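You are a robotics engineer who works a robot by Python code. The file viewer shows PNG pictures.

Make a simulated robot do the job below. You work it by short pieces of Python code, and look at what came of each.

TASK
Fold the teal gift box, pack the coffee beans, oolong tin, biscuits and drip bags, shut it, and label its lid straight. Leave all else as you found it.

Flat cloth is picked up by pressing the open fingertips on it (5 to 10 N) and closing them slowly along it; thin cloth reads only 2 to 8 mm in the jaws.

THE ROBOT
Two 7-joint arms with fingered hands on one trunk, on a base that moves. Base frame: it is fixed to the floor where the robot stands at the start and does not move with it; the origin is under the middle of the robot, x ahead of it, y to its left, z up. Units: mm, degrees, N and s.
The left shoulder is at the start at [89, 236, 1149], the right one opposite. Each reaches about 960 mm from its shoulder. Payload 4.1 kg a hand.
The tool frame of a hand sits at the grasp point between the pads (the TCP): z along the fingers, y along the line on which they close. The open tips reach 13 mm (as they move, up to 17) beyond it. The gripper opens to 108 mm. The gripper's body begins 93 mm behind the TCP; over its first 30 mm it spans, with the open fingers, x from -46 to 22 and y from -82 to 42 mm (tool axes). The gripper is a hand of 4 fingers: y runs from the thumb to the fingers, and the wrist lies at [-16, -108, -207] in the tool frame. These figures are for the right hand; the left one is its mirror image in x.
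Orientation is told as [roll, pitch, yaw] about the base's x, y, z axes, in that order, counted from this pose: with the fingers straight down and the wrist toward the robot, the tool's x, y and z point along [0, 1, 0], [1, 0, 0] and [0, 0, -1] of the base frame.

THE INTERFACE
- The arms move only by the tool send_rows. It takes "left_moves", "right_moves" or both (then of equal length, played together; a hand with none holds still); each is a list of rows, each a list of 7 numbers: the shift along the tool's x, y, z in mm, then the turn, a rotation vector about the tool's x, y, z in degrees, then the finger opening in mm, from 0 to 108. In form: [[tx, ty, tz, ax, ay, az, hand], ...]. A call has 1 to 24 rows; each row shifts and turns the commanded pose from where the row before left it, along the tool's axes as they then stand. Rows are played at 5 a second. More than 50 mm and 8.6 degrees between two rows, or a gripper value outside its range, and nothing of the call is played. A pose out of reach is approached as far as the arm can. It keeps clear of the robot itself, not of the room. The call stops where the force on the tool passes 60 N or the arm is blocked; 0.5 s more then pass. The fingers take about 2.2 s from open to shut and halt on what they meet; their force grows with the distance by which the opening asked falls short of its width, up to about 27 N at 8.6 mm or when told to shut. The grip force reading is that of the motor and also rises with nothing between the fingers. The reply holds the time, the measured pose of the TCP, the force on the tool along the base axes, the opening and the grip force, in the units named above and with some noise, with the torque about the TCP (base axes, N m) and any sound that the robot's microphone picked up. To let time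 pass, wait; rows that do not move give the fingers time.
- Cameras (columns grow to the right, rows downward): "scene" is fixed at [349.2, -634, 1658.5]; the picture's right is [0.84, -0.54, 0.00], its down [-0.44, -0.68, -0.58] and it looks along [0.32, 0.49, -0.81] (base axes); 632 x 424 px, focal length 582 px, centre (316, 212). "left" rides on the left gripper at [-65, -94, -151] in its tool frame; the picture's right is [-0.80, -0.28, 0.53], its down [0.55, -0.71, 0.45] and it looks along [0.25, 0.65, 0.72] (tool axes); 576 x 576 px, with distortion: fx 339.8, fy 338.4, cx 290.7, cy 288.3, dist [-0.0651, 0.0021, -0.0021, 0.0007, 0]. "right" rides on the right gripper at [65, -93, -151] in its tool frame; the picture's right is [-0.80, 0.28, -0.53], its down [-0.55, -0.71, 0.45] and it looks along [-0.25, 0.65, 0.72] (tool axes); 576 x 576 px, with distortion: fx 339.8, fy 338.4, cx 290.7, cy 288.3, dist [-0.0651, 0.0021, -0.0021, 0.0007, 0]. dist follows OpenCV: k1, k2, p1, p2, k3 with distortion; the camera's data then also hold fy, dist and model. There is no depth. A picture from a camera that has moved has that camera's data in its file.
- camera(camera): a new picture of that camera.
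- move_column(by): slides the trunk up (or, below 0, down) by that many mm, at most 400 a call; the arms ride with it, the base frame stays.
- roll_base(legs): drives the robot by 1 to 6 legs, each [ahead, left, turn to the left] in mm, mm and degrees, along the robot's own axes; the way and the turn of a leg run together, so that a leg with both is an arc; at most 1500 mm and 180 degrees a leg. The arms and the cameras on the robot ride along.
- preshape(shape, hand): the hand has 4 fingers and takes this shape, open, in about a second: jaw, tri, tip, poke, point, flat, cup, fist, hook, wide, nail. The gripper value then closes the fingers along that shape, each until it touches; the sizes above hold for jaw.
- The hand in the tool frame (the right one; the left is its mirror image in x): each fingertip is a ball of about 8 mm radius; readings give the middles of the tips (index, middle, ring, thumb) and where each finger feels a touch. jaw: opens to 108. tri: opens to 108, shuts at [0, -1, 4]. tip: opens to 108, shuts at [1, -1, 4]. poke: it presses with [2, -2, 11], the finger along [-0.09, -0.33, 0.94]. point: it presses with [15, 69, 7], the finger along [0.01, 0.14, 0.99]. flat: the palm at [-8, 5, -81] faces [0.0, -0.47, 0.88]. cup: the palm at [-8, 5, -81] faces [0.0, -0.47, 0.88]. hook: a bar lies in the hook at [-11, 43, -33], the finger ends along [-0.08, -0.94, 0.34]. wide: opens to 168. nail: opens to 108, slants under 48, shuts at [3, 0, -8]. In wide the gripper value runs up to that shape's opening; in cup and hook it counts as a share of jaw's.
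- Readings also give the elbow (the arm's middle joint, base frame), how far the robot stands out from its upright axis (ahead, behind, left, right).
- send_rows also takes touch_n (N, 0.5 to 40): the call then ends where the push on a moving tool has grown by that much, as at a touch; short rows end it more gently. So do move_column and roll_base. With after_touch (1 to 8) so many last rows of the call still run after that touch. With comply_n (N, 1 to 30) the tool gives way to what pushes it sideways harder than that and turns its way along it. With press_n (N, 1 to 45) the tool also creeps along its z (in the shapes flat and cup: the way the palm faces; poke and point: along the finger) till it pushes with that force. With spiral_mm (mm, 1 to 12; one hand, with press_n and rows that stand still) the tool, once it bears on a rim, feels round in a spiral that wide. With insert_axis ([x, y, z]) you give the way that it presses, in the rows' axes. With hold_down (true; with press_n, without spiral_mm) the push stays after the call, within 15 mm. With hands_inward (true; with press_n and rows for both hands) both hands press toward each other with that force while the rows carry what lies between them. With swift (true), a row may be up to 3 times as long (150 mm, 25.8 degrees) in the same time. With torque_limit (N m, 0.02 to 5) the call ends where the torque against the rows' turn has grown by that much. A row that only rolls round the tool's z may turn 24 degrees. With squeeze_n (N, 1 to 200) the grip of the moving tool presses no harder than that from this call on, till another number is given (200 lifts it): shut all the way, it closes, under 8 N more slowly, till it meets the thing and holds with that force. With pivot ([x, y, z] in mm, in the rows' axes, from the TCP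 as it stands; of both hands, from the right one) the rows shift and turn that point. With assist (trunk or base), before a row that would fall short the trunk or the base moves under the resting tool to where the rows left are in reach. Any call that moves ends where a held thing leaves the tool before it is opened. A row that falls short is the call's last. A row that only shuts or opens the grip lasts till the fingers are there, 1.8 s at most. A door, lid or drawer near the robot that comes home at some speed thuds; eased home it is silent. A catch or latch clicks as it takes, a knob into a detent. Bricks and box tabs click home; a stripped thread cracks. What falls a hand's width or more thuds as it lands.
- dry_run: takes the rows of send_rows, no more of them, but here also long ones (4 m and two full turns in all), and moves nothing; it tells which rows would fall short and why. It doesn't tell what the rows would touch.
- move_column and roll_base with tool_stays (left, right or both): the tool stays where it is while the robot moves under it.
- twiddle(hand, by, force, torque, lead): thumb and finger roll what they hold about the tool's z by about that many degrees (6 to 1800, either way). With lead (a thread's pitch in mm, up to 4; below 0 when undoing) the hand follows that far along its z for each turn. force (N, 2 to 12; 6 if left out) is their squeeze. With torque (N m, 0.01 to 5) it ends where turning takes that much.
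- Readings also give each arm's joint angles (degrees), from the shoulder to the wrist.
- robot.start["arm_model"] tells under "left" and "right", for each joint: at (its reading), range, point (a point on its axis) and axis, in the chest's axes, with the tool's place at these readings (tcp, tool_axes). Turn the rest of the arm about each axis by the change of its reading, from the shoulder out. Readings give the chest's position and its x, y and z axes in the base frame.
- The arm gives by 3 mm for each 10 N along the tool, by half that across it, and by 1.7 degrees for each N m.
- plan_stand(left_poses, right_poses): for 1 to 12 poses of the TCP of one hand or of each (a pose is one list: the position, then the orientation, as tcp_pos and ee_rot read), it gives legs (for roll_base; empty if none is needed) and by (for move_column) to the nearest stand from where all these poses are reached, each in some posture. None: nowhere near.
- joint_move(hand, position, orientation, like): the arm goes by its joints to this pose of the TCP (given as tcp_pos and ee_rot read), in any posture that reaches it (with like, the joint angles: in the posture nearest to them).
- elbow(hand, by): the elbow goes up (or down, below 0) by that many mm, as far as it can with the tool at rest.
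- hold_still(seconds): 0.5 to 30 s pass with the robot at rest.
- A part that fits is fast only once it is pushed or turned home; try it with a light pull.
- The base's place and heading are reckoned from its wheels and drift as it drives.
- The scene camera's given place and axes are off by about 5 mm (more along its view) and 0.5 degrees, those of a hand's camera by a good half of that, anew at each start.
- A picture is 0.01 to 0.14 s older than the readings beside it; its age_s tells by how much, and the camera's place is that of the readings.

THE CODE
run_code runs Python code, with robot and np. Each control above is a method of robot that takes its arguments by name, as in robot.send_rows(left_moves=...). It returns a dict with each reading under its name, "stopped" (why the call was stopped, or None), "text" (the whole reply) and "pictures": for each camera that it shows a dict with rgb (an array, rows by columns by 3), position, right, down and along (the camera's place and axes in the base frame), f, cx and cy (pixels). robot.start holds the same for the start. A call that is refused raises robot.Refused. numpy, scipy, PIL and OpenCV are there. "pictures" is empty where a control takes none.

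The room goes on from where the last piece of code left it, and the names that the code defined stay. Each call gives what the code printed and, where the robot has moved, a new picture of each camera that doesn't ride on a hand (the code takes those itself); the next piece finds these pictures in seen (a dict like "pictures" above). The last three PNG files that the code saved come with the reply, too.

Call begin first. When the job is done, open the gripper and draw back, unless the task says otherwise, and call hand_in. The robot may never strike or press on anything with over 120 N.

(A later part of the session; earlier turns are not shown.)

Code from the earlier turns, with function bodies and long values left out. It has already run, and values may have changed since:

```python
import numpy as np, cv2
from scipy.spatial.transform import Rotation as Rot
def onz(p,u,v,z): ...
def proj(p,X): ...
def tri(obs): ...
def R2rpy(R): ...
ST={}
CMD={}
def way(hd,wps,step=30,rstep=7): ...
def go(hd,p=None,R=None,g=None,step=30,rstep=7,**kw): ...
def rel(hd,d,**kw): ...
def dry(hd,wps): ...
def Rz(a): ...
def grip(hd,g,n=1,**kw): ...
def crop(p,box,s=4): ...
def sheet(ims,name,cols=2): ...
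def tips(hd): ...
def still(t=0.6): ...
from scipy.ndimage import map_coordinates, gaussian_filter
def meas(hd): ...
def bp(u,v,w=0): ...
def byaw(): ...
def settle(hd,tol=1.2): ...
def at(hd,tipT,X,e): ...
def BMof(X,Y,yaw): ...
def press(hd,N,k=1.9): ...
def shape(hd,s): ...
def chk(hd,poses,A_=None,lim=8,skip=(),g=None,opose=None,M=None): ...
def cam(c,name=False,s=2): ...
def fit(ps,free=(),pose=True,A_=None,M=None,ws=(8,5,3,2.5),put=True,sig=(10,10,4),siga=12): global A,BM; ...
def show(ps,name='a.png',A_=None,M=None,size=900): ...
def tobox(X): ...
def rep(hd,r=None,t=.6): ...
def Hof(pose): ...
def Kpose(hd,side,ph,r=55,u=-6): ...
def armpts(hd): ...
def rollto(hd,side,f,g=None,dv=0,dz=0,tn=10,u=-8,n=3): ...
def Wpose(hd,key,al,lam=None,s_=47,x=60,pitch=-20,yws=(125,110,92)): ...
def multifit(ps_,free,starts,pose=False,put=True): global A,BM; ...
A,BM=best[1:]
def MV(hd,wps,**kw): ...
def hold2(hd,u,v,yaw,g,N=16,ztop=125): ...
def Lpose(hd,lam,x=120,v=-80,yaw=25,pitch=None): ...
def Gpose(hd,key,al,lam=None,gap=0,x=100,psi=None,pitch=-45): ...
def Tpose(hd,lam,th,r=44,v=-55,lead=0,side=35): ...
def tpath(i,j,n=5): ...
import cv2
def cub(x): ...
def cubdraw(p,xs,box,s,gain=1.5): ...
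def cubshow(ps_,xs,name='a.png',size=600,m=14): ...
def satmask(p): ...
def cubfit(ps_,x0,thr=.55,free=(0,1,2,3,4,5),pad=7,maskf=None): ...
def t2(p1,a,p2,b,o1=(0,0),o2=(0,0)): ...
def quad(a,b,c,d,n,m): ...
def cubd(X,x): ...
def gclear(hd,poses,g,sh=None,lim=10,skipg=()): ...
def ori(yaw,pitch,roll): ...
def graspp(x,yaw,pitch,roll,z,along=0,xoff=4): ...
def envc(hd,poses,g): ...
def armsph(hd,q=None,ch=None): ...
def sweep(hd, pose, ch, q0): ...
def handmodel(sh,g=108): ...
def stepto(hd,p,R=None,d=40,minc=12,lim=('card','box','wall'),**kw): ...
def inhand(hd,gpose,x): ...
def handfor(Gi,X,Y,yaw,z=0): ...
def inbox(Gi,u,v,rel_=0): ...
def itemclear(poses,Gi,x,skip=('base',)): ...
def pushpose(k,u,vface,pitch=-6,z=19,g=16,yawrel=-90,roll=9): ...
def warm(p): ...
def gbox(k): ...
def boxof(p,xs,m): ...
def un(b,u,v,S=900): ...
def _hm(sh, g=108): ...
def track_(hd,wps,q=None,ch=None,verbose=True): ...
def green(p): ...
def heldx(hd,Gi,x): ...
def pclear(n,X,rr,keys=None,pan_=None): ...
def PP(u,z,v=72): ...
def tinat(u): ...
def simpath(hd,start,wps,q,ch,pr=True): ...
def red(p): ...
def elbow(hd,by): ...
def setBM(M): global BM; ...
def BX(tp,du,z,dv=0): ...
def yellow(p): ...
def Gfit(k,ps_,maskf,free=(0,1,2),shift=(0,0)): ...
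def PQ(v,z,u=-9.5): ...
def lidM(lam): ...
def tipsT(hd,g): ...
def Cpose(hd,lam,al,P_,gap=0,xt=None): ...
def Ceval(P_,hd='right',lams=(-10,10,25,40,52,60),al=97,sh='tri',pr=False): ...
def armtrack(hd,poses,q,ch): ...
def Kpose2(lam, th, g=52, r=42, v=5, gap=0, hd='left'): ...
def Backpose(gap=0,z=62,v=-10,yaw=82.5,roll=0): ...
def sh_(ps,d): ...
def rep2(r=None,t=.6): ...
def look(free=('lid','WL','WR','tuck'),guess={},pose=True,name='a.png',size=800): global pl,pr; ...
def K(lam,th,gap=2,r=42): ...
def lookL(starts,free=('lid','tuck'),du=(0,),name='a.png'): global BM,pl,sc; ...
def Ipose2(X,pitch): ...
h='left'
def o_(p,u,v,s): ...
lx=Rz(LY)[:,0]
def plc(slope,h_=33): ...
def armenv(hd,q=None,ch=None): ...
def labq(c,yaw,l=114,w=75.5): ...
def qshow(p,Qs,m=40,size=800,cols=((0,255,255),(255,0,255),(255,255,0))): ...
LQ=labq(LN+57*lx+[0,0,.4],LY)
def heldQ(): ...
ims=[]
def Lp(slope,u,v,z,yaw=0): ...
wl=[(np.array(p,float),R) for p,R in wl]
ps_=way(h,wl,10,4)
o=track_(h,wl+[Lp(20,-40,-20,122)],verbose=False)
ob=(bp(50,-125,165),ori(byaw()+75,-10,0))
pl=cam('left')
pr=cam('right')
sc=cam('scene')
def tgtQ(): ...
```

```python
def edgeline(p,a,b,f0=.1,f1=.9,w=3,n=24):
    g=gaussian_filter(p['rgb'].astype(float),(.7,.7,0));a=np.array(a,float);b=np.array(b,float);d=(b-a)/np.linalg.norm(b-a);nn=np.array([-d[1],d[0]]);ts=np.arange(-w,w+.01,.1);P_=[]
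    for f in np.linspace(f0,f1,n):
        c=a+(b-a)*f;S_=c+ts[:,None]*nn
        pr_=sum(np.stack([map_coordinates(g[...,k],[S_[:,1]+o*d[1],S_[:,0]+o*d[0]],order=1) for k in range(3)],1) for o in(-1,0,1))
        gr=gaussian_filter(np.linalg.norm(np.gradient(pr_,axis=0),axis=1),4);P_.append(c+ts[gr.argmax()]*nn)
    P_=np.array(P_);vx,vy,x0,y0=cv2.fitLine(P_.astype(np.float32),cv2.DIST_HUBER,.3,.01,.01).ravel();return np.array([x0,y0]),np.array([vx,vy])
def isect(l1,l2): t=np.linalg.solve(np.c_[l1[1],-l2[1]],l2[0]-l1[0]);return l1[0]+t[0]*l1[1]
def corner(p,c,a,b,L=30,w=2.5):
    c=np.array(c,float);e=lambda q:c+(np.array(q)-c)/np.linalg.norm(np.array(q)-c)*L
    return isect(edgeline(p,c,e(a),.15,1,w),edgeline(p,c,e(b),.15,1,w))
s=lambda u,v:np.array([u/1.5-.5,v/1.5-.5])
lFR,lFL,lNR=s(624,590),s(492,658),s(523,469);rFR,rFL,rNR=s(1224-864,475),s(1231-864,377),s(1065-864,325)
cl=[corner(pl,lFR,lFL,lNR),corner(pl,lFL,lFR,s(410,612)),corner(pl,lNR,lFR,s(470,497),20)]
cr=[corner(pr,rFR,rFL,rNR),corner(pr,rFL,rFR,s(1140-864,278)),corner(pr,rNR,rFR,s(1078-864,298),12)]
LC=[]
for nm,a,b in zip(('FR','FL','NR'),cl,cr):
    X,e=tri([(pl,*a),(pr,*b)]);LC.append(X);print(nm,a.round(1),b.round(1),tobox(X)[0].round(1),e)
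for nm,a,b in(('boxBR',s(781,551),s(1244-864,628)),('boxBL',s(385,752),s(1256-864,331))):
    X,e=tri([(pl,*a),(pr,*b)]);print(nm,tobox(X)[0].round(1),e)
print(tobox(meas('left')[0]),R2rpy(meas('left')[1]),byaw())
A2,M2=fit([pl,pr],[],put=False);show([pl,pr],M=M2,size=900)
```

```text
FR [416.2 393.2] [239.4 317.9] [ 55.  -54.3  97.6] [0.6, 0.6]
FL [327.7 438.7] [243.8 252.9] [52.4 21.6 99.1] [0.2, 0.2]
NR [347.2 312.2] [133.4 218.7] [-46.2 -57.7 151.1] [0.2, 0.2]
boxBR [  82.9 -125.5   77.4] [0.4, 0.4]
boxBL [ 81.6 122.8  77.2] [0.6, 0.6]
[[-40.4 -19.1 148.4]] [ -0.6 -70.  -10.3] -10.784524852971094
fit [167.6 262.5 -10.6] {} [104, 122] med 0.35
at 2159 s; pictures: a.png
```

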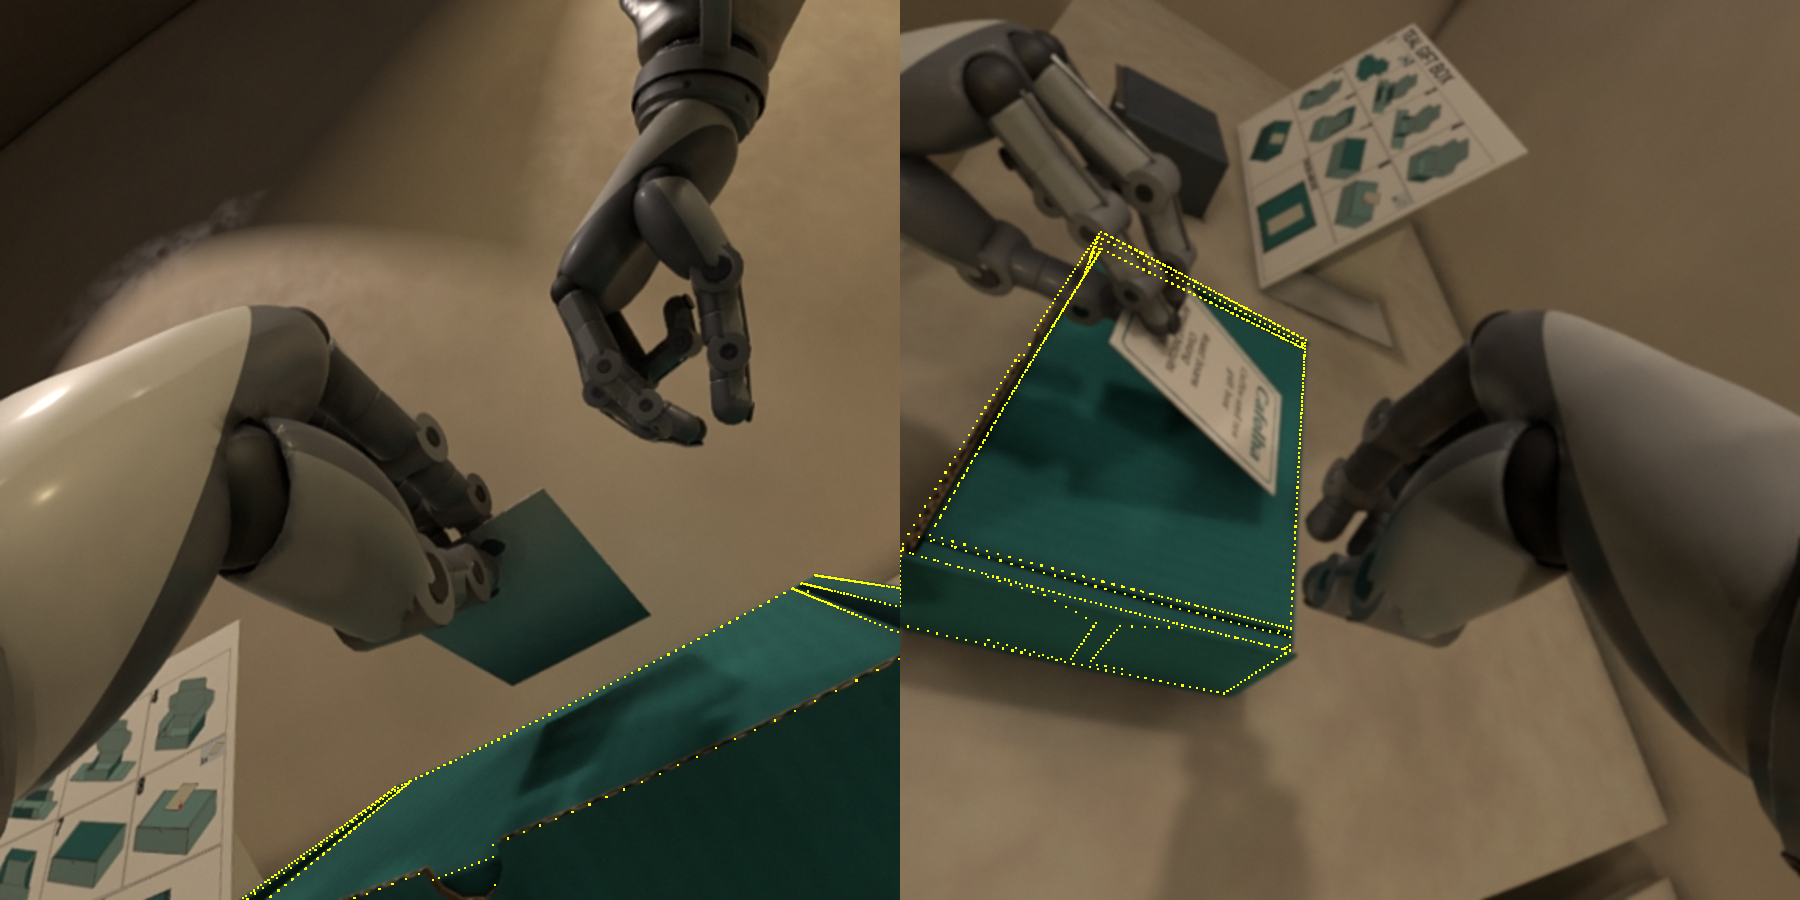

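```python
BM=BMof(*bp(-1.3,-.4)[:2],byaw()+.25);uu_=BM[:3,0].copy();vv_=BM[:3,1].copy()
def lab_state(LC):
    b=tobox(np.array(LC));c=(b[0]+b[1])/2;y1=np.degrees(np.arctan2(-(b[1]-b[0])[0],(b[1]-b[0])[1]));y2=np.degrees(np.arctan2((b[0]-b[2])[1],(b[0]-b[2])[0]));ro=np.degrees(np.arctan2((b[1]-b[0])[2],75.5))
    print('far centre',c.round(1),'yaw',round(y1,2),round(y2,2),'roll',round(ro,2),'width',round(np.linalg.norm(b[1]-b[0]),1),'NR',b[2].round(1));return c,(y1+y2)/2,ro
def correct(LC,ztg,base=None):
    c,yw,ro=lab_state(LC);p,R=meas('left');Q=Rot.from_rotvec([0,0,np.radians(-yw)]).as_matrix()@Rot.from_rotvec(-np.radians(ro)*.7*uu_).as_matrix()
    return (Q@(p-bp(*c))+bp(57.2,-20,ztg),Q@R)
def measure_label(LCprev,Hprev):
    global pl,pr
    pl=cam('left');pr=cam('right');M=Hof(meas('left'))@np.linalg.inv(Hprev);P_=np.array(LCprev)@M[:3,:3].T+M[:3,3];NL=P_[2]+P_[1]-P_[0];out=[]
    for i,(a,b,L) in enumerate(((P_[1],P_[2],30),(P_[0],NL,30),(P_[0],NL,13))):
        ob_=[]
        for p in(pl,pr):
            uv=proj(p,[P_[i],a,b]);c=corner(p,*uv,L,3.5);c=corner(p,c,uv[1]+c-uv[0],uv[2]+c-uv[0],L,2);ob_.append((p,*c))
        X,e=tri(ob_);out.append(X);print(e,end=' ')
    return out,Hof(meas('left'))
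H0=Hof(meas('left'));tgp=correct(LC,84)
MV('left',[tgp],step=2,rstep=1);settle('left',.8);still(1.)
LC,H0=measure_label(LC,H0);lab_state(LC)
sc=cam('scene');Q_=np.array([LC[1],LC[0],LC[2]]);sheet([qshow(p,[Q_,tgtQ()],25,640) for p in(pl,pr,sc)],'b.png',3)
```

```text
far centre [ 54.9 -16.2  98.3] yaw 1.67 1.72 roll 1.14 width 75.9 NR [-45.1 -57.2 151.1]
[0.7, 0.7] [0.1, 0.1] [0.3, 0.3] far centre [ 58.1 -20.6  83.7] yaw -1.47 -1.86 roll 0.46 width 76.5 NR [-44.4 -55.5 137.4]
at 2164 s; pictures: scene, b.png
```

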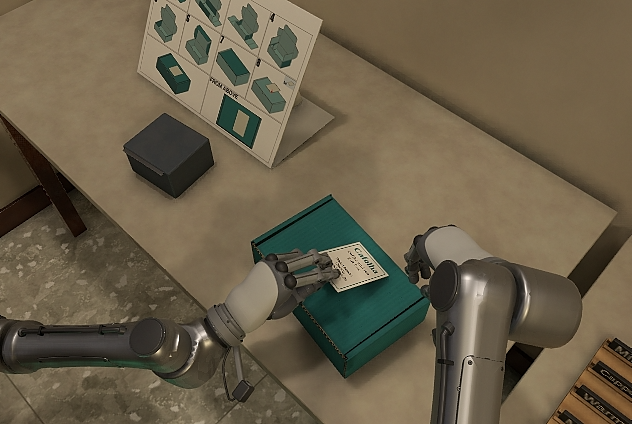

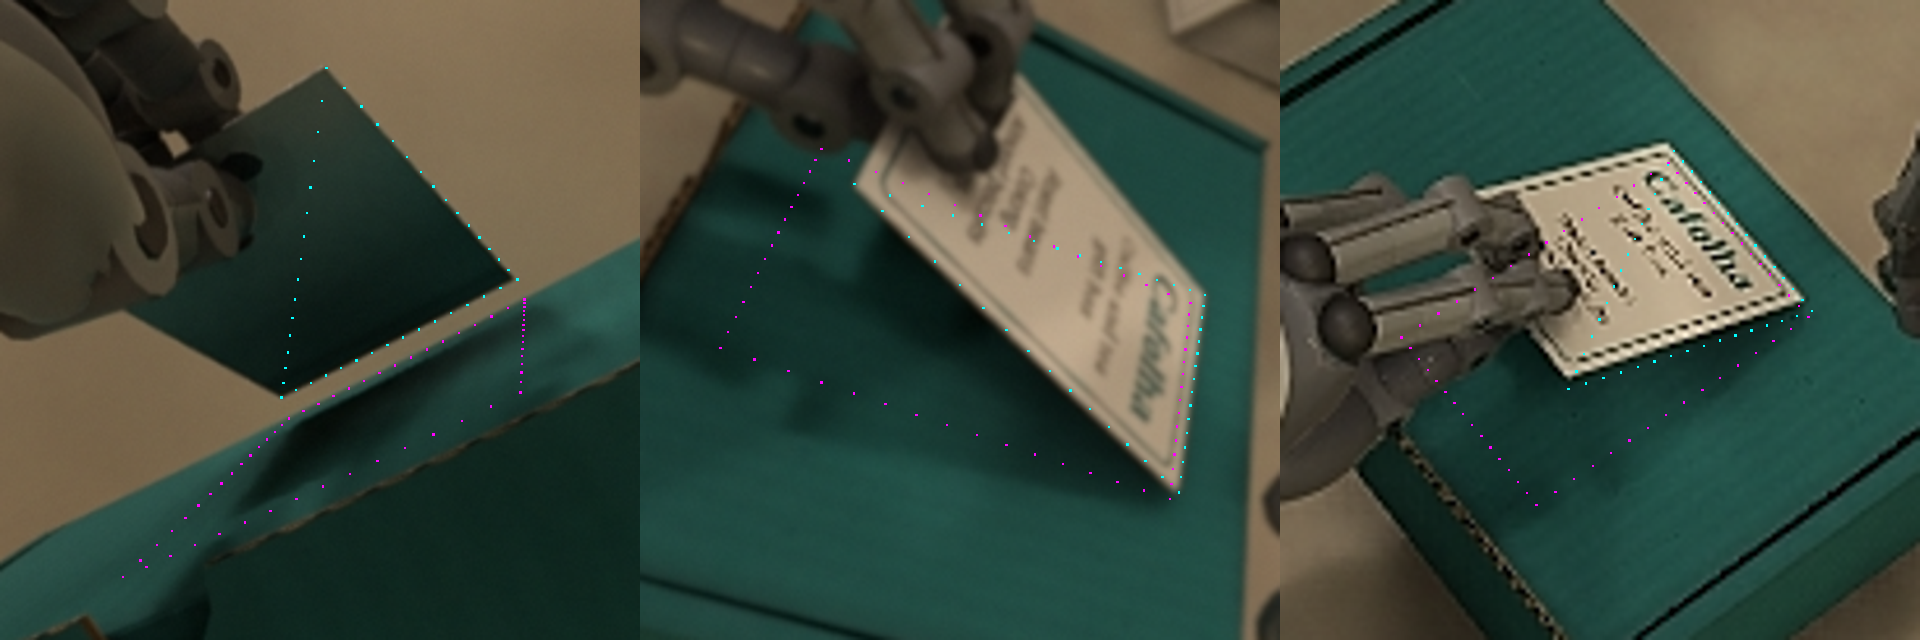

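```python
print(R2rpy(meas('left')[1]),R2rpy(tgp[1]),R2rpy(CMD['left'][1]),np.degrees(Rot.from_matrix(meas('left')[1]@tgp[1].T).as_rotvec()))
def nudge(LC,ztg,k=1.):
    c,yw,ro=lab_state(LC);p,R=CMD['left'];Q=Rot.from_rotvec([0,0,np.radians(-yw*k)]).as_matrix()
    tg_=(Q@(p-bp(*c))+bp(57.2,-20,ztg),Q@R);MV('left',[tg_],step=1,rstep=.5);still(1.)
nudge(LC,83.5,.85)
LC,H0=measure_label(LC,H0);lab_state(LC);print(np.degrees(Rot.from_matrix(meas('left')[1]@tgp[1].T).as_rotvec()))
still(.6);LC,H0=measure_label(LC,H0);lab_state(LC);
```

```text
[ -2.6 -70.2 -10.2] [ -2.9 -70.   -9.8] [ -2.9 -70.   -9.8] [ 0.1 -0.2 -0.1]
far centre [ 58.1 -20.6  83.7] yaw -1.47 -1.86 roll 0.46 width 76.5 NR [-44.4 -55.5 137.4]
[0.1, 0.1] [0.7, 0.7] [0.3, 0.3] far centre [ 56.9 -20.9  84. ] yaw -0.15 -0.4 roll 0.68 width 76.0 NR [-43.9 -58.2 137.6]
[0.3 0.  1.2]
[0.1, 0.1] [0.8, 0.8] [0.4, 0.4] far centre [ 57.  -20.9  84. ] yaw -0.08 -0.39 roll 0.68 width 76.0 NR [-43.9 -58.2 137.5]
at 2167 s; pictures: scene
```

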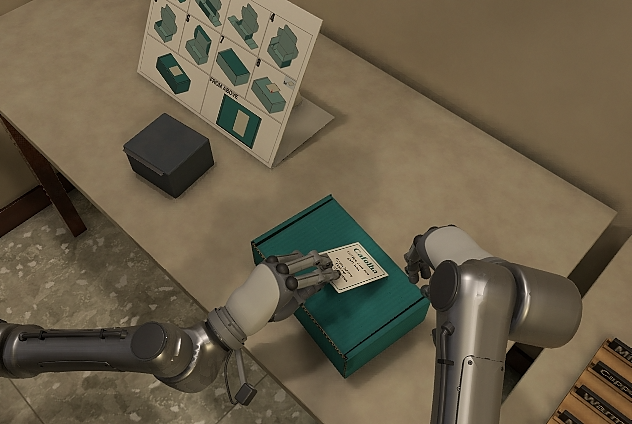

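```python
still(3.);LC,H0=measure_label(LC,H0);c,yw,ro=lab_state(LC)
if abs(yw)<.7:
    r=rel('left',np.array([0,0,-4.])+.6*vv_,step=1,quiet=True);still(.8);LC,H0=measure_label(LC,H0);c,yw,ro=lab_state(LC)
    if abs(yw)<.8:
        r=rel('left',[0,0,-4.],step=1,quiet=True);rep('left',r,.8);LC,H0=measure_label(LC,H0);lab_state(LC)
sc=cam('scene');Q_=np.array([LC[1],LC[0],LC[2]]);sheet([qshow(p,[Q_,tgtQ()],25,640) for p in(pl,pr,sc)],'b.png',3)
```

```text
[0.1, 0.1] [0.7, 0.7] [0.4, 0.4] far centre [ 57.1 -20.9  84.1] yaw -0.08 -0.37 roll 0.68 width 76.0 NR [-43.9 -58.2 137.6]
[0.2, 0.2] [0.7, 0.7] [0.4, 0.4] far centre [ 57.3 -19.4  78.4] yaw -0.26 -0.4 roll 0.53 width 76.4 NR [-44.1 -56.9 131.9]
F [ 0.1 -0.3  0.1] w 0.1 0.0 gf 11.7 [[-10.0, -0.6, 4.6], [8.7, 0.2, 2.7], None, [-1.2, -0.1, 2.7]] tcp [-38.3 -20.5 126.3] []
[0.2, 0.2] [0.3, 0.3] [0.2, 0.2] far centre [ 56.1 -21.2  77.4] yaw -0.27 -0.48 roll 0.83 width 75.8 NR [-45.1 -58.3 129.9]
at 2174 s; pictures: scene, b.png
```

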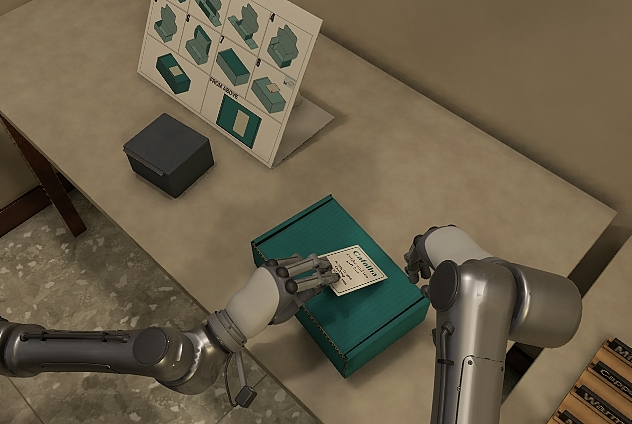

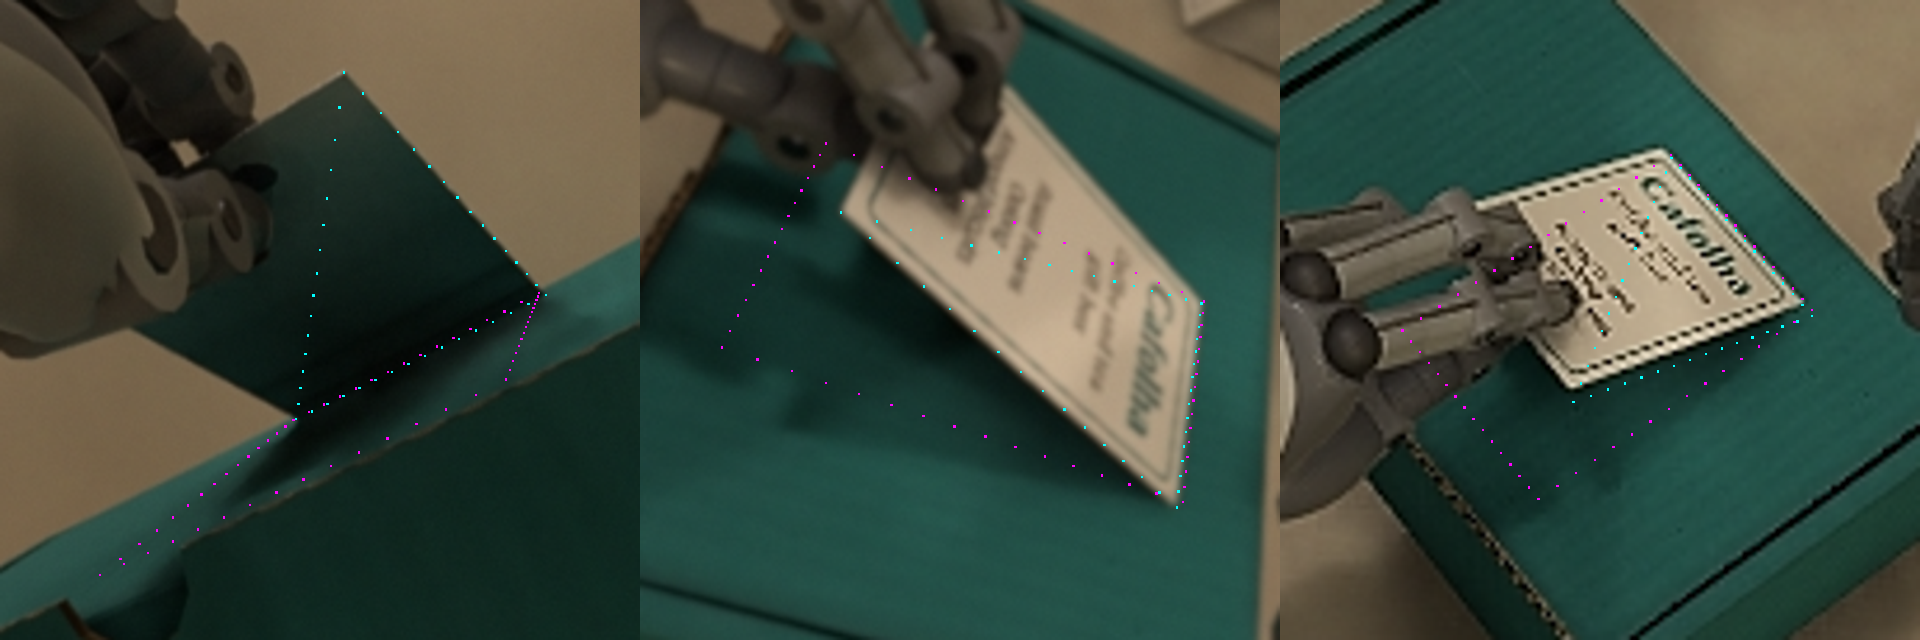

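```python
p0,R0l=CMD['left'];m0=tobox(meas('left')[0])[0];print(m0,tobox(p0)[0])
def lay(hh,slope,ufar=56.8,dv=.4):
    ph=np.degrees(np.arcsin(hh/106));ch_=106.4*(1-np.radians(slope-ph)**2/10)
    u=ufar-np.sqrt(ch_**2-hh**2);d=np.array([u-m0[0],dv,77.6+hh-m0[2]])
    return (p0+BM[:3,:3]@d,Rot.from_rotvec(np.radians(slope-20)*vv_).as_matrix()@R0l)
wl=[lay(44,23),lay(39,27),lay(35,31),lay(31,35)]
print([tobox(w[0])[0].round(1) for w in wl],R2rpy(wl[-1][1]),chk('left',way('left',wl,3,2),lim=25))
r=MV('left',wl,step=1.5,rstep=1,touch_n=4);rep('left',r,.8)
pl=cam('left');pr=cam('right');sc=cam('scene')
def farcorners(p,z=78.):
    Q=tgtQ();out=[]
    for i,j,k in((1,0,2),(0,1,3)):
        uv=proj(p,[Q[i],Q[j],Q[k]+[0,0,12]]);c=corner(p,*uv,22,4);c=corner(p,c,uv[1]+c-uv[0],uv[2]+c-uv[0],22,2);out.append(tobox(onz(p,*c,z))[0])
    out=np.array(out);d=out[1]-out[0];print(out.round(1).tolist(),'centre',out.mean(0).round(1),'yaw',round(np.degrees(np.arctan2(-d[0],d[1])),2));return out
farcorners(pr)
sheet([qshow(p,[tgtQ()],40,640) for p in(pl,pr,sc)],'b.png',3)
```

```text
[-38.3 -20.5 126.3] [-37.8 -20.1 125.9]
[array([-39.6, -19.7, 121.2]), array([-41.6, -19.7, 116.2]), array([-42.7, -19.7, 112.2]), array([-43.4, -19.7, 108.2])] [ -1.9 -55.   -9.2] {'F': (11.0, 't1', 7), 'lid': (11.0, 't2', 7), 'tuck': (14.0, 't1', 7)}
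F [-0.2  0.1  0.9] w 0.1 0.0 gf 12.3 [[-10.3, -0.3, 6.2], [9.8, 0.2, 7.1], None, [-0.6, -2.5, -0.1]] tcp [-42.9 -20.5 109.1] []
[[56.7, -60.5, 78.0], [57.9, 17.4, 78.0]] centre [ 57.3 -21.5  78. ] yaw -0.87
at 2179 s; pictures: scene, b.png
```

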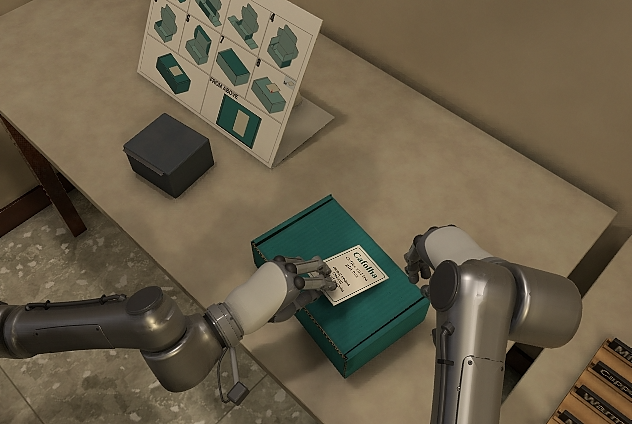

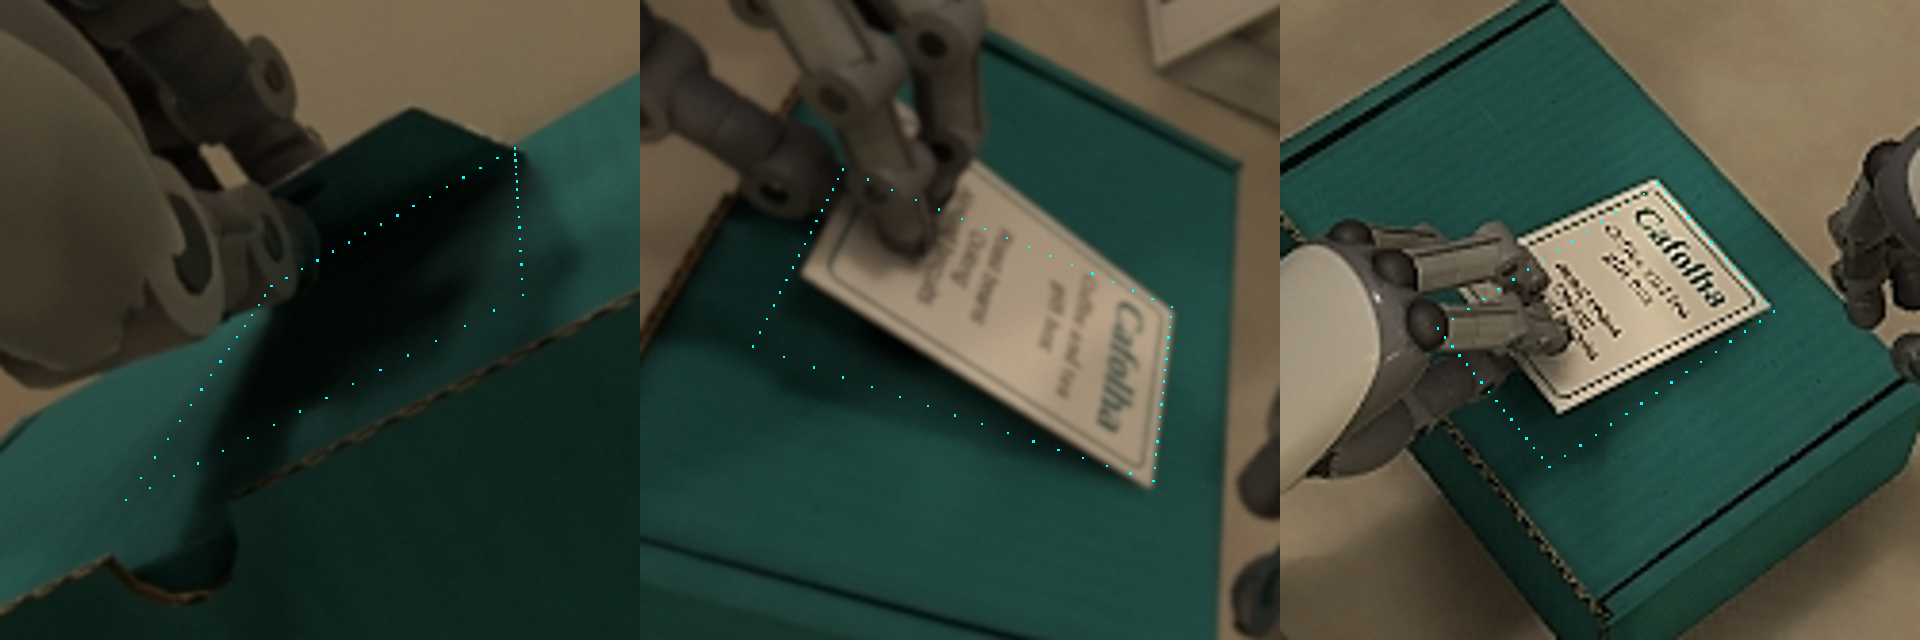

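```python
def line_on(p,Xa,Xb,z,f0=.1,f1=.9,w=3.5):
    uv=proj(p,[Xa,Xb]);l=edgeline(p,*uv,f0,f1,w,40)
    a=l[0]+l[1]*((uv[0]-l[0])@l[1]);b=l[0]+l[1]*((uv[1]-l[0])@l[1]);l=edgeline(p,a,b,f0,f1,1.8,40)
    a=l[0]+l[1]*((uv[0]-l[0])@l[1]);b=l[0]+l[1]*((uv[1]-l[0])@l[1])
    return tobox(np.array([onz(p,*a,z[0] if hasattr(z,'__len__') else z),onz(p,*b,z[1] if hasattr(z,'__len__') else z)]))
def yawv(L): d=L[1]-L[0];return round(np.degrees(np.arctan2(-d[0],d[1])),2)
def cmp_edges(p,off=(0,0)):
    b=lambda u,v,z:bp(u+off[0],v+off[1],z)
    L1=line_on(p,b(57,-58,78),b(57,18,78),78.);L2=line_on(p,b(83,-110,77.5),b(83,110,77.5),77.5)
    print(p['name'],'label far',L1[:,:2].round(1).tolist(),yawv(L1),'| box back',L2[:,:2].round(1).tolist(),yawv(L2),'| gap',round(np.interp(-20,L2[:,1],L2[:,0])-L1[:,0].mean(),1))
for i in range(2):
    still(.5);pr=cam('right');sc=cam('scene');cmp_edges(pr);cmp_edges(sc,(0,4))
```

```text
right label far [[56.9, -58.0], [58.0, 18.4]] -0.82 | box back [[81.6, -110.3], [81.9, 109.3]] -0.09 | gap 24.2
scene label far [[57.9, -53.9], [58.3, 22.2]] -0.24 | box back [[83.5, -105.9], [81.9, 113.7]] 0.42 | gap 24.8
right label far [[56.9, -58.0], [58.1, 18.4]] -0.91 | box back [[81.7, -110.3], [82.0, 109.3]] -0.07 | gap 24.3
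scene label far [[57.9, -53.9], [58.2, 22.2]] -0.24 | box back [[83.5, -105.9], [81.9, 113.7]] 0.42 | gap 24.8
at 2180 s; pictures: scene
```

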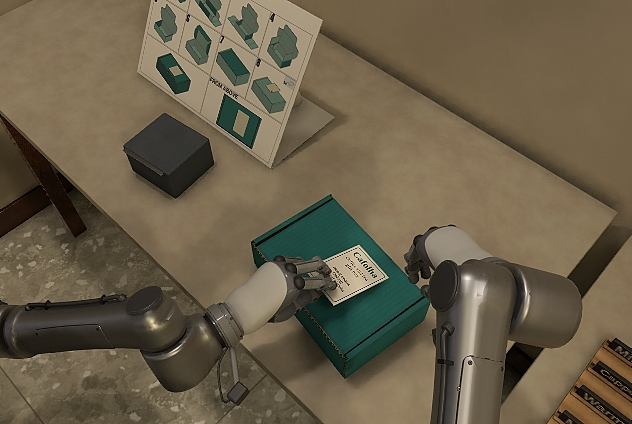

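```python
p,R=CMD['left'];MV('left',[(p-1.0*uu_+.2*vv_,Rz(.7)@R)],step=.7,rstep=.35);rep('left',None,.8)
pr=cam('right');sc=cam('scene');cmp_edges(pr);cmp_edges(sc,(0,4));farcorners(pr)
# plan the tack with the right fingertips
tt_=np.array([0,10.5,4.])
def Rp_(u,v,z,yaw=90,roll=0): return at('right',(0,10.5,4.3),bp(u,v,z),ori(byaw()+yaw,0,roll))
print(ST['right_fingertips'])
for yaw in(60,75,90):
  for u in(50,30,10):
    print(yaw,u,chk('right',[Rp_(u,-20,88,yaw)],lim=40).get('other'))
```

```text
F [0.2 0.  0.8] w 0.1 0.0 gf 12.5 [[-10.3, -0.4, 6.4], [10.8, 0.7, 6.4], None, [-0.5, -2.1, -0.7]] tcp [-42.8 -20.6 107.7] []
right label far [[56.3, -58.2], [57.8, 18.3]] -1.09 | box back [[81.7, -110.3], [81.9, 109.2]] -0.05 | gap 24.7
scene label far [[57.3, -54.0], [58.0, 22.2]] -0.53 | box back [[83.5, -105.9], [81.9, 113.7]] 0.42 | gap 25.3
[[56.2, -60.3, 78.0], [57.8, 17.7, 78.0]] centre [ 57.  -21.3  78. ] yaw -1.19
[[10.0, 10.1, 4.5], [-9.7, 11.4, 4.5], [-26.7, -6.9, -60.5], [0.2, -10.2, 4.4]]
60 50 None
60 30 (27.0, 't1', 0)
60 10 (13.0, 't1', 0)
75 50 None
75 30 (39.0, 't1', 0)
75 10 (23.0, 't1', 0)
90 50 None
90 30 (36.0, 'i0', 0)
90 10 (17.0, 'i0', 0)
at 2182 s; pictures: scene
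```

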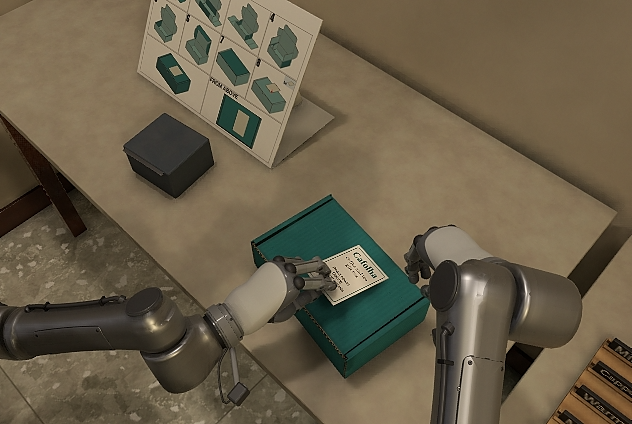

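```python
def st():
    global pr,sc
    still(.7);pr=cam('right');sc=cam('scene');print(tobox(meas('left')[0])[0].round(1));cmp_edges(pr);cmp_edges(sc,(0,4));farcorners(pr)
p,R=CMD['left'];MV('left',[(p-1.5*vv_,Rz(.7)@R)],step=.7,rstep=.35);st()
```

```text
[-42.9 -22.1 107.5]
right label far [[56.6, -58.1], [57.3, 18.1]] -0.55 | box back [[81.6, -110.3], [82.0, 109.3]] -0.09 | gap 24.8
scene label far [[57.7, -53.9], [57.5, 22.1]] 0.16 | box back [[83.5, -105.9], [81.9, 113.7]] 0.43 | gap 25.3
[[56.5, -60.7, 78.0], [57.3, 17.5, 78.0]] centre [ 56.9 -21.6  78. ] yaw -0.56
at 2183 s; pictures: scene
```

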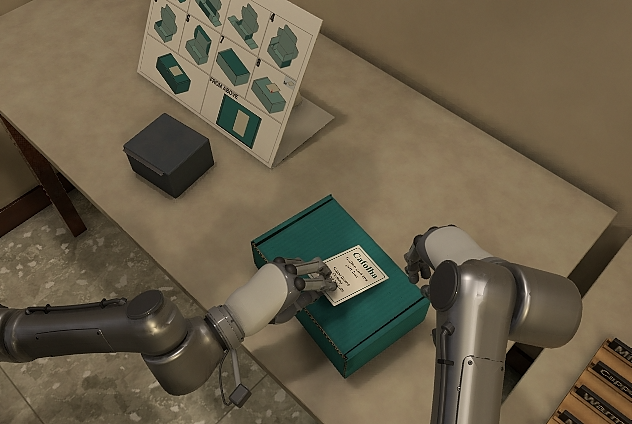

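```python
g_='right';shape(g_,'tip');grip(g_,34,2);still(.6)
ft=np.array(ST['right_fingertips']);print(ft)
it2=np.array([0.5,25,4.]);tt2=np.array([-1,-25,2.5])
def Tp(u,v,z):
    R=ori(byaw()+89,1.7,0);return (bp(u,v,z)-R@((it2+tt2)/2),R)
t0=Tp(49,-21,115)
print(chk(g_,way(g_,[Tp(55,-60,150),t0,Tp(49,-21,89)],10,4),lim=30))
stepto(g_,*Tp(55,-60,150),d=50,minc=30);stepto(g_,*t0,d=30,minc=30);settle(g_);still(.5)
print(tobox(tips(g_)).round(1))
pr=cam('right');pl=cam('left');sheet([qshow(p,[tgtQ()],50,800) for p in(pl,pr)],'b.png')
```

```text
right tip [[1.3, 60.2, 3.7], [-9.6, -4.3, -49.8], [-26.7, -6.9, -60.5], [-6.3, -59.9, 1.8]] 105.8
right grip 34 -> 33.7 0.0 [[0.2, 23.7, 3.9], [-9.4, -4.1, -51.6], [-27.3, -7.2, -58.7], [-2.0, -26.3, 2.7]]
[[  0.2  23.7   3.9]
 [ -9.4  -4.1 -51.6]
 [-27.3  -7.2 -58.7]
 [ -1.  -24.9   3.1]]
{'lid': (2.0, 'itip', 15), 'B': (26.0, 'itip', 15)}
[211. 189. 155.] {'card': 425, 'wall': 410, 'box': 192, 'cam': 412, 'disp': 511, 'table': 250} elbow [-107.  -51.  307.] [ 47.  39. -33.  89.  80. -79. -38.]
[212. 229. 117.] {'card': 382, 'wall': 409, 'box': 157, 'cam': 414, 'disp': 461, 'table': 228} elbow [-103.  -27.  290.] [ 47.  35. -36.  87.  76. -76. -37.]
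[[ 49.2   1.  112.1]
 [ 58.2 -25.3 168.4]
 [ 76.  -28.5 175.6]
 [ 49.4 -47.5 114.3]]
at 2194 s; pictures: scene, b.png
```

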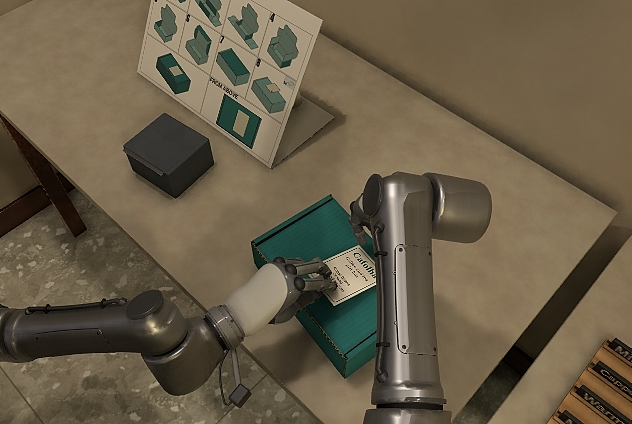

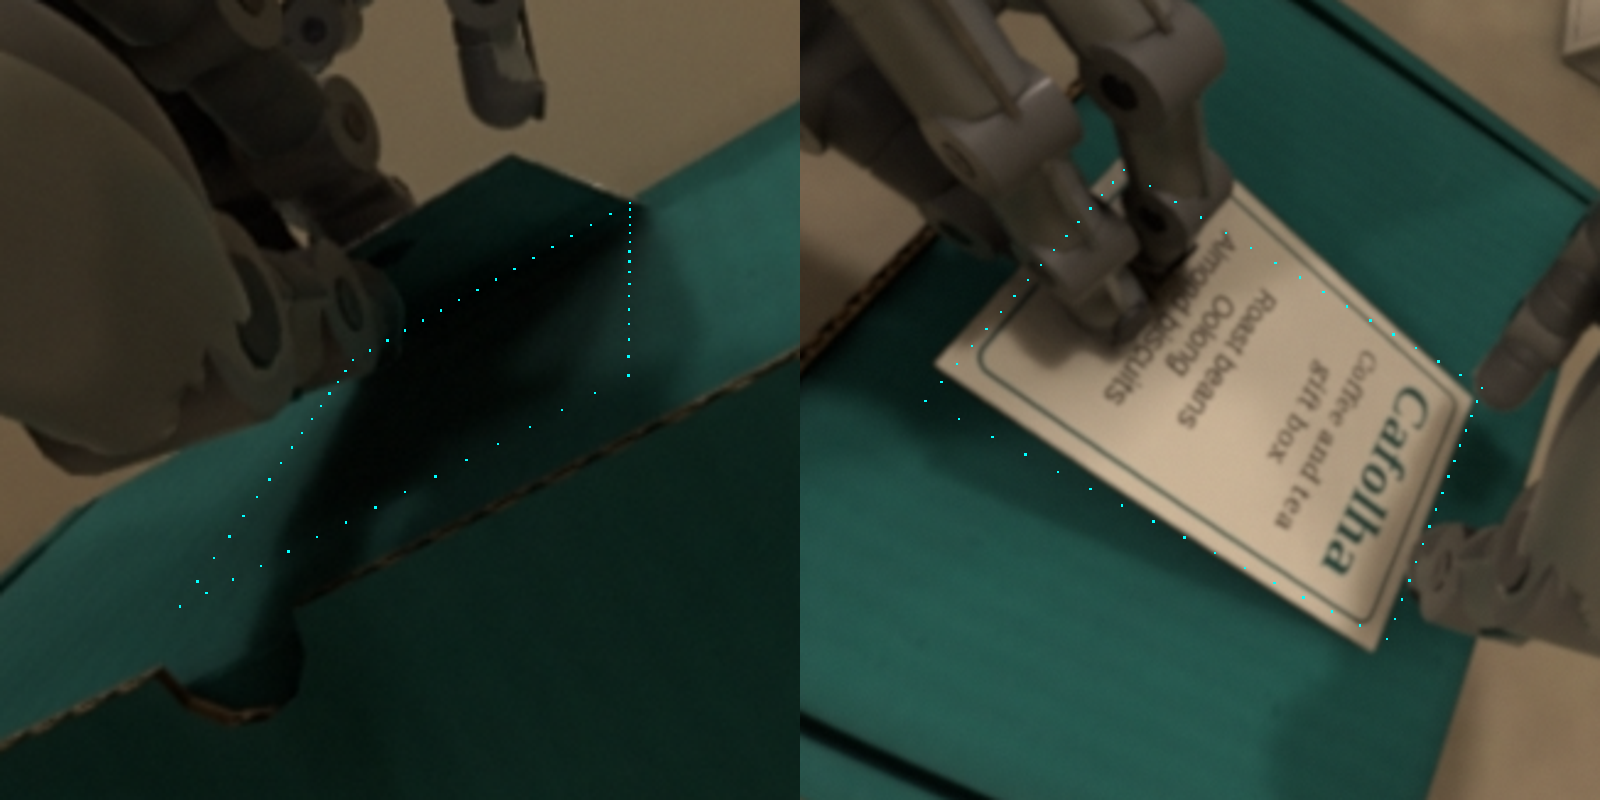

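```python
def Tp(u,v,z):
    R=ori(byaw()+89,-0.6,0);return (bp(u,v,z)-R@((it2+tt2)/2),R)
MV(g_,[Tp(47,-20.5,97)],step=4,allow=0);still(.5);print(tobox(tips(g_))[[0,3]].round(1))
r=go(g_,Tp(47,-20.5,82)[0],step=1,touch_n=2,quiet=True)
r=press(g_,5,2.5);rep2();print(tobox(tips(g_))[[0,3]].round(1))
pr=cam('right');pl=cam('left');sheet([qshow(p,[tgtQ()],50,800) for p in(pl,pr)],'b.png')
```

```text
[[ 48.4   3.5  96.9]
 [ 48.9 -45.1  97.3]]
t=2198.4 stop=stopped in row 8 (right hand): the force on the tool changed by as muc
  right p=[211.6 233.4  93.8] r=[ 0.1 -0.5 78.6] F=[-0.2 -0.1  0.9] w=34.1 gf=0.1 q=[ 45  34 -36  84  77 -73 -40]
  > left_touch: [[-9.7, -0.3, 5.9], [8.5, 0.6, 5.9], -, [-0.9, -2.0, 0.9]]
  > right_touch: [[3.0, 25.8, 12.8], -, -, [2.2, -29.0, 12.7]]
t=2200.2 stop=
  right p=[211.6 233.7  93.5] r=[ 0.1 -0.4 78.6] F=[ 0.5 -0.1  4.1] w=35.0 gf=0.1 q=[ 45  34 -36  84  77 -73 -40]
  > left_mean force: [-0.32, -0.38, 0.5]
  > left_touch: [[-9.8, 0.1, 5.9], [8.5, 1.0, 6.3], -, [-0.8, -1.7, 0.6]]
  > right_mean force: [0.61, -0.45, 4.47]
  > right_touch: [[2.7, 26.2, 13.4], -, -, [1.3, -29.8, 13.4]]
  left F [-0.6  0.3  0.2] w 0.1 [[-10.1, 0.1, 6.3], [9.1, 0.6, 6.5], None, [-1.7, -2.0, 1.0]] q [  12    0  -46  104  117   46 -116]
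  right F [ 1.  -0.3  4.8] w 31.5 [[3.4, 25.5, 14.4], None, None, None] q [ 45  34 -36  84  77 -73 -40]
[[ 48.5   3.4  87.1]
 [ 48.6 -45.9  89. ]]
at 2201 s; pictures: scene, b.png
```

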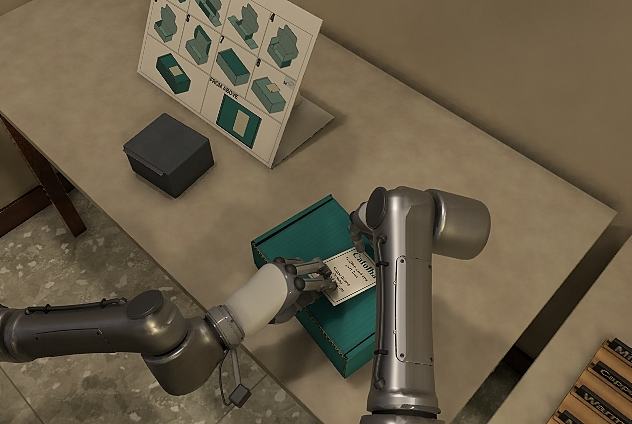

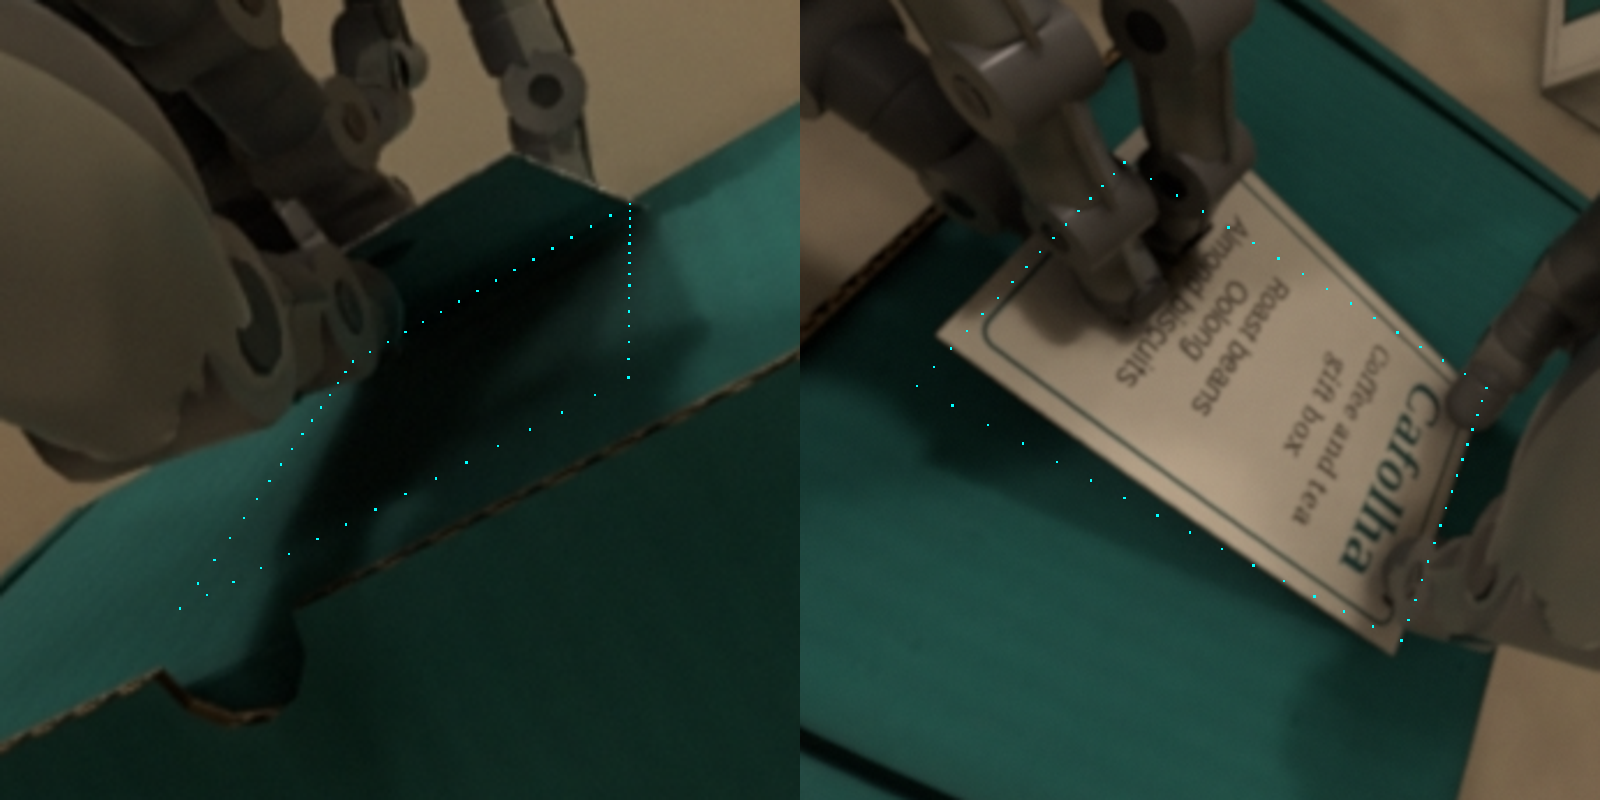

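```python
r=grip('left',11,3);rep2(r)
ims=[qshow(cam('right'),[tgtQ()],50,640)]
r=rel('left',-10*uu_+[0,0,1],step=1.5,touch_n=4,quiet=True);rep2(r);ims.append(qshow(cam('right'),[tgtQ()],50,640))
if not r['bad']:
    r=rel('left',-16*uu_+[0,0,2],step=1.5,touch_n=4,quiet=True);rep2(r)
pr=cam('right');pl=cam('left');ims+=[qshow(pr,[tgtQ()],50,640),qshow(pl,[tgtQ()],70,640)];sheet(ims,'b.png')
```

```text
left grip 11 -> 10.8 0.1 [[-9.1, 14.0, 4.1], [8.5, 12.5, 4.5], [27.3, -7.6, -59.1], [0.1, -16.0, 3.9]]
  left F [ 0.4 -0.1 -0.5] w 13.0 [None, None, None, [-0.5, -8.6, -0.6]] q [  12    0  -46  104  117   46 -116]
  right F [ 0.2 -0.9  3.3] w 36.4 [[3.5, 28.6, 13.2], None, None, None] q [ 45  34 -36  84  77 -73 -40]
  left F [-0.2 -0.1 -0.2] w 13.2 None q [  11    0  -47  105  117   46 -117]
  right F [-0.1  0.3  2.6] w 33.5 [[2.7, 26.0, 13.0], None, None, [2.2, -28.0, 12.8]] q [ 45  34 -36  84  77 -73 -40]
  left F [-0.1 -0.3 -0.1] w 11.8 None q [   9    1  -48  108  116   47 -118]
  right F [-0.2  0.3 -0. ] w 32.4 None q [ 45  34 -36  84  77 -73 -40]
at 2209 s; pictures: scene, b.png
```

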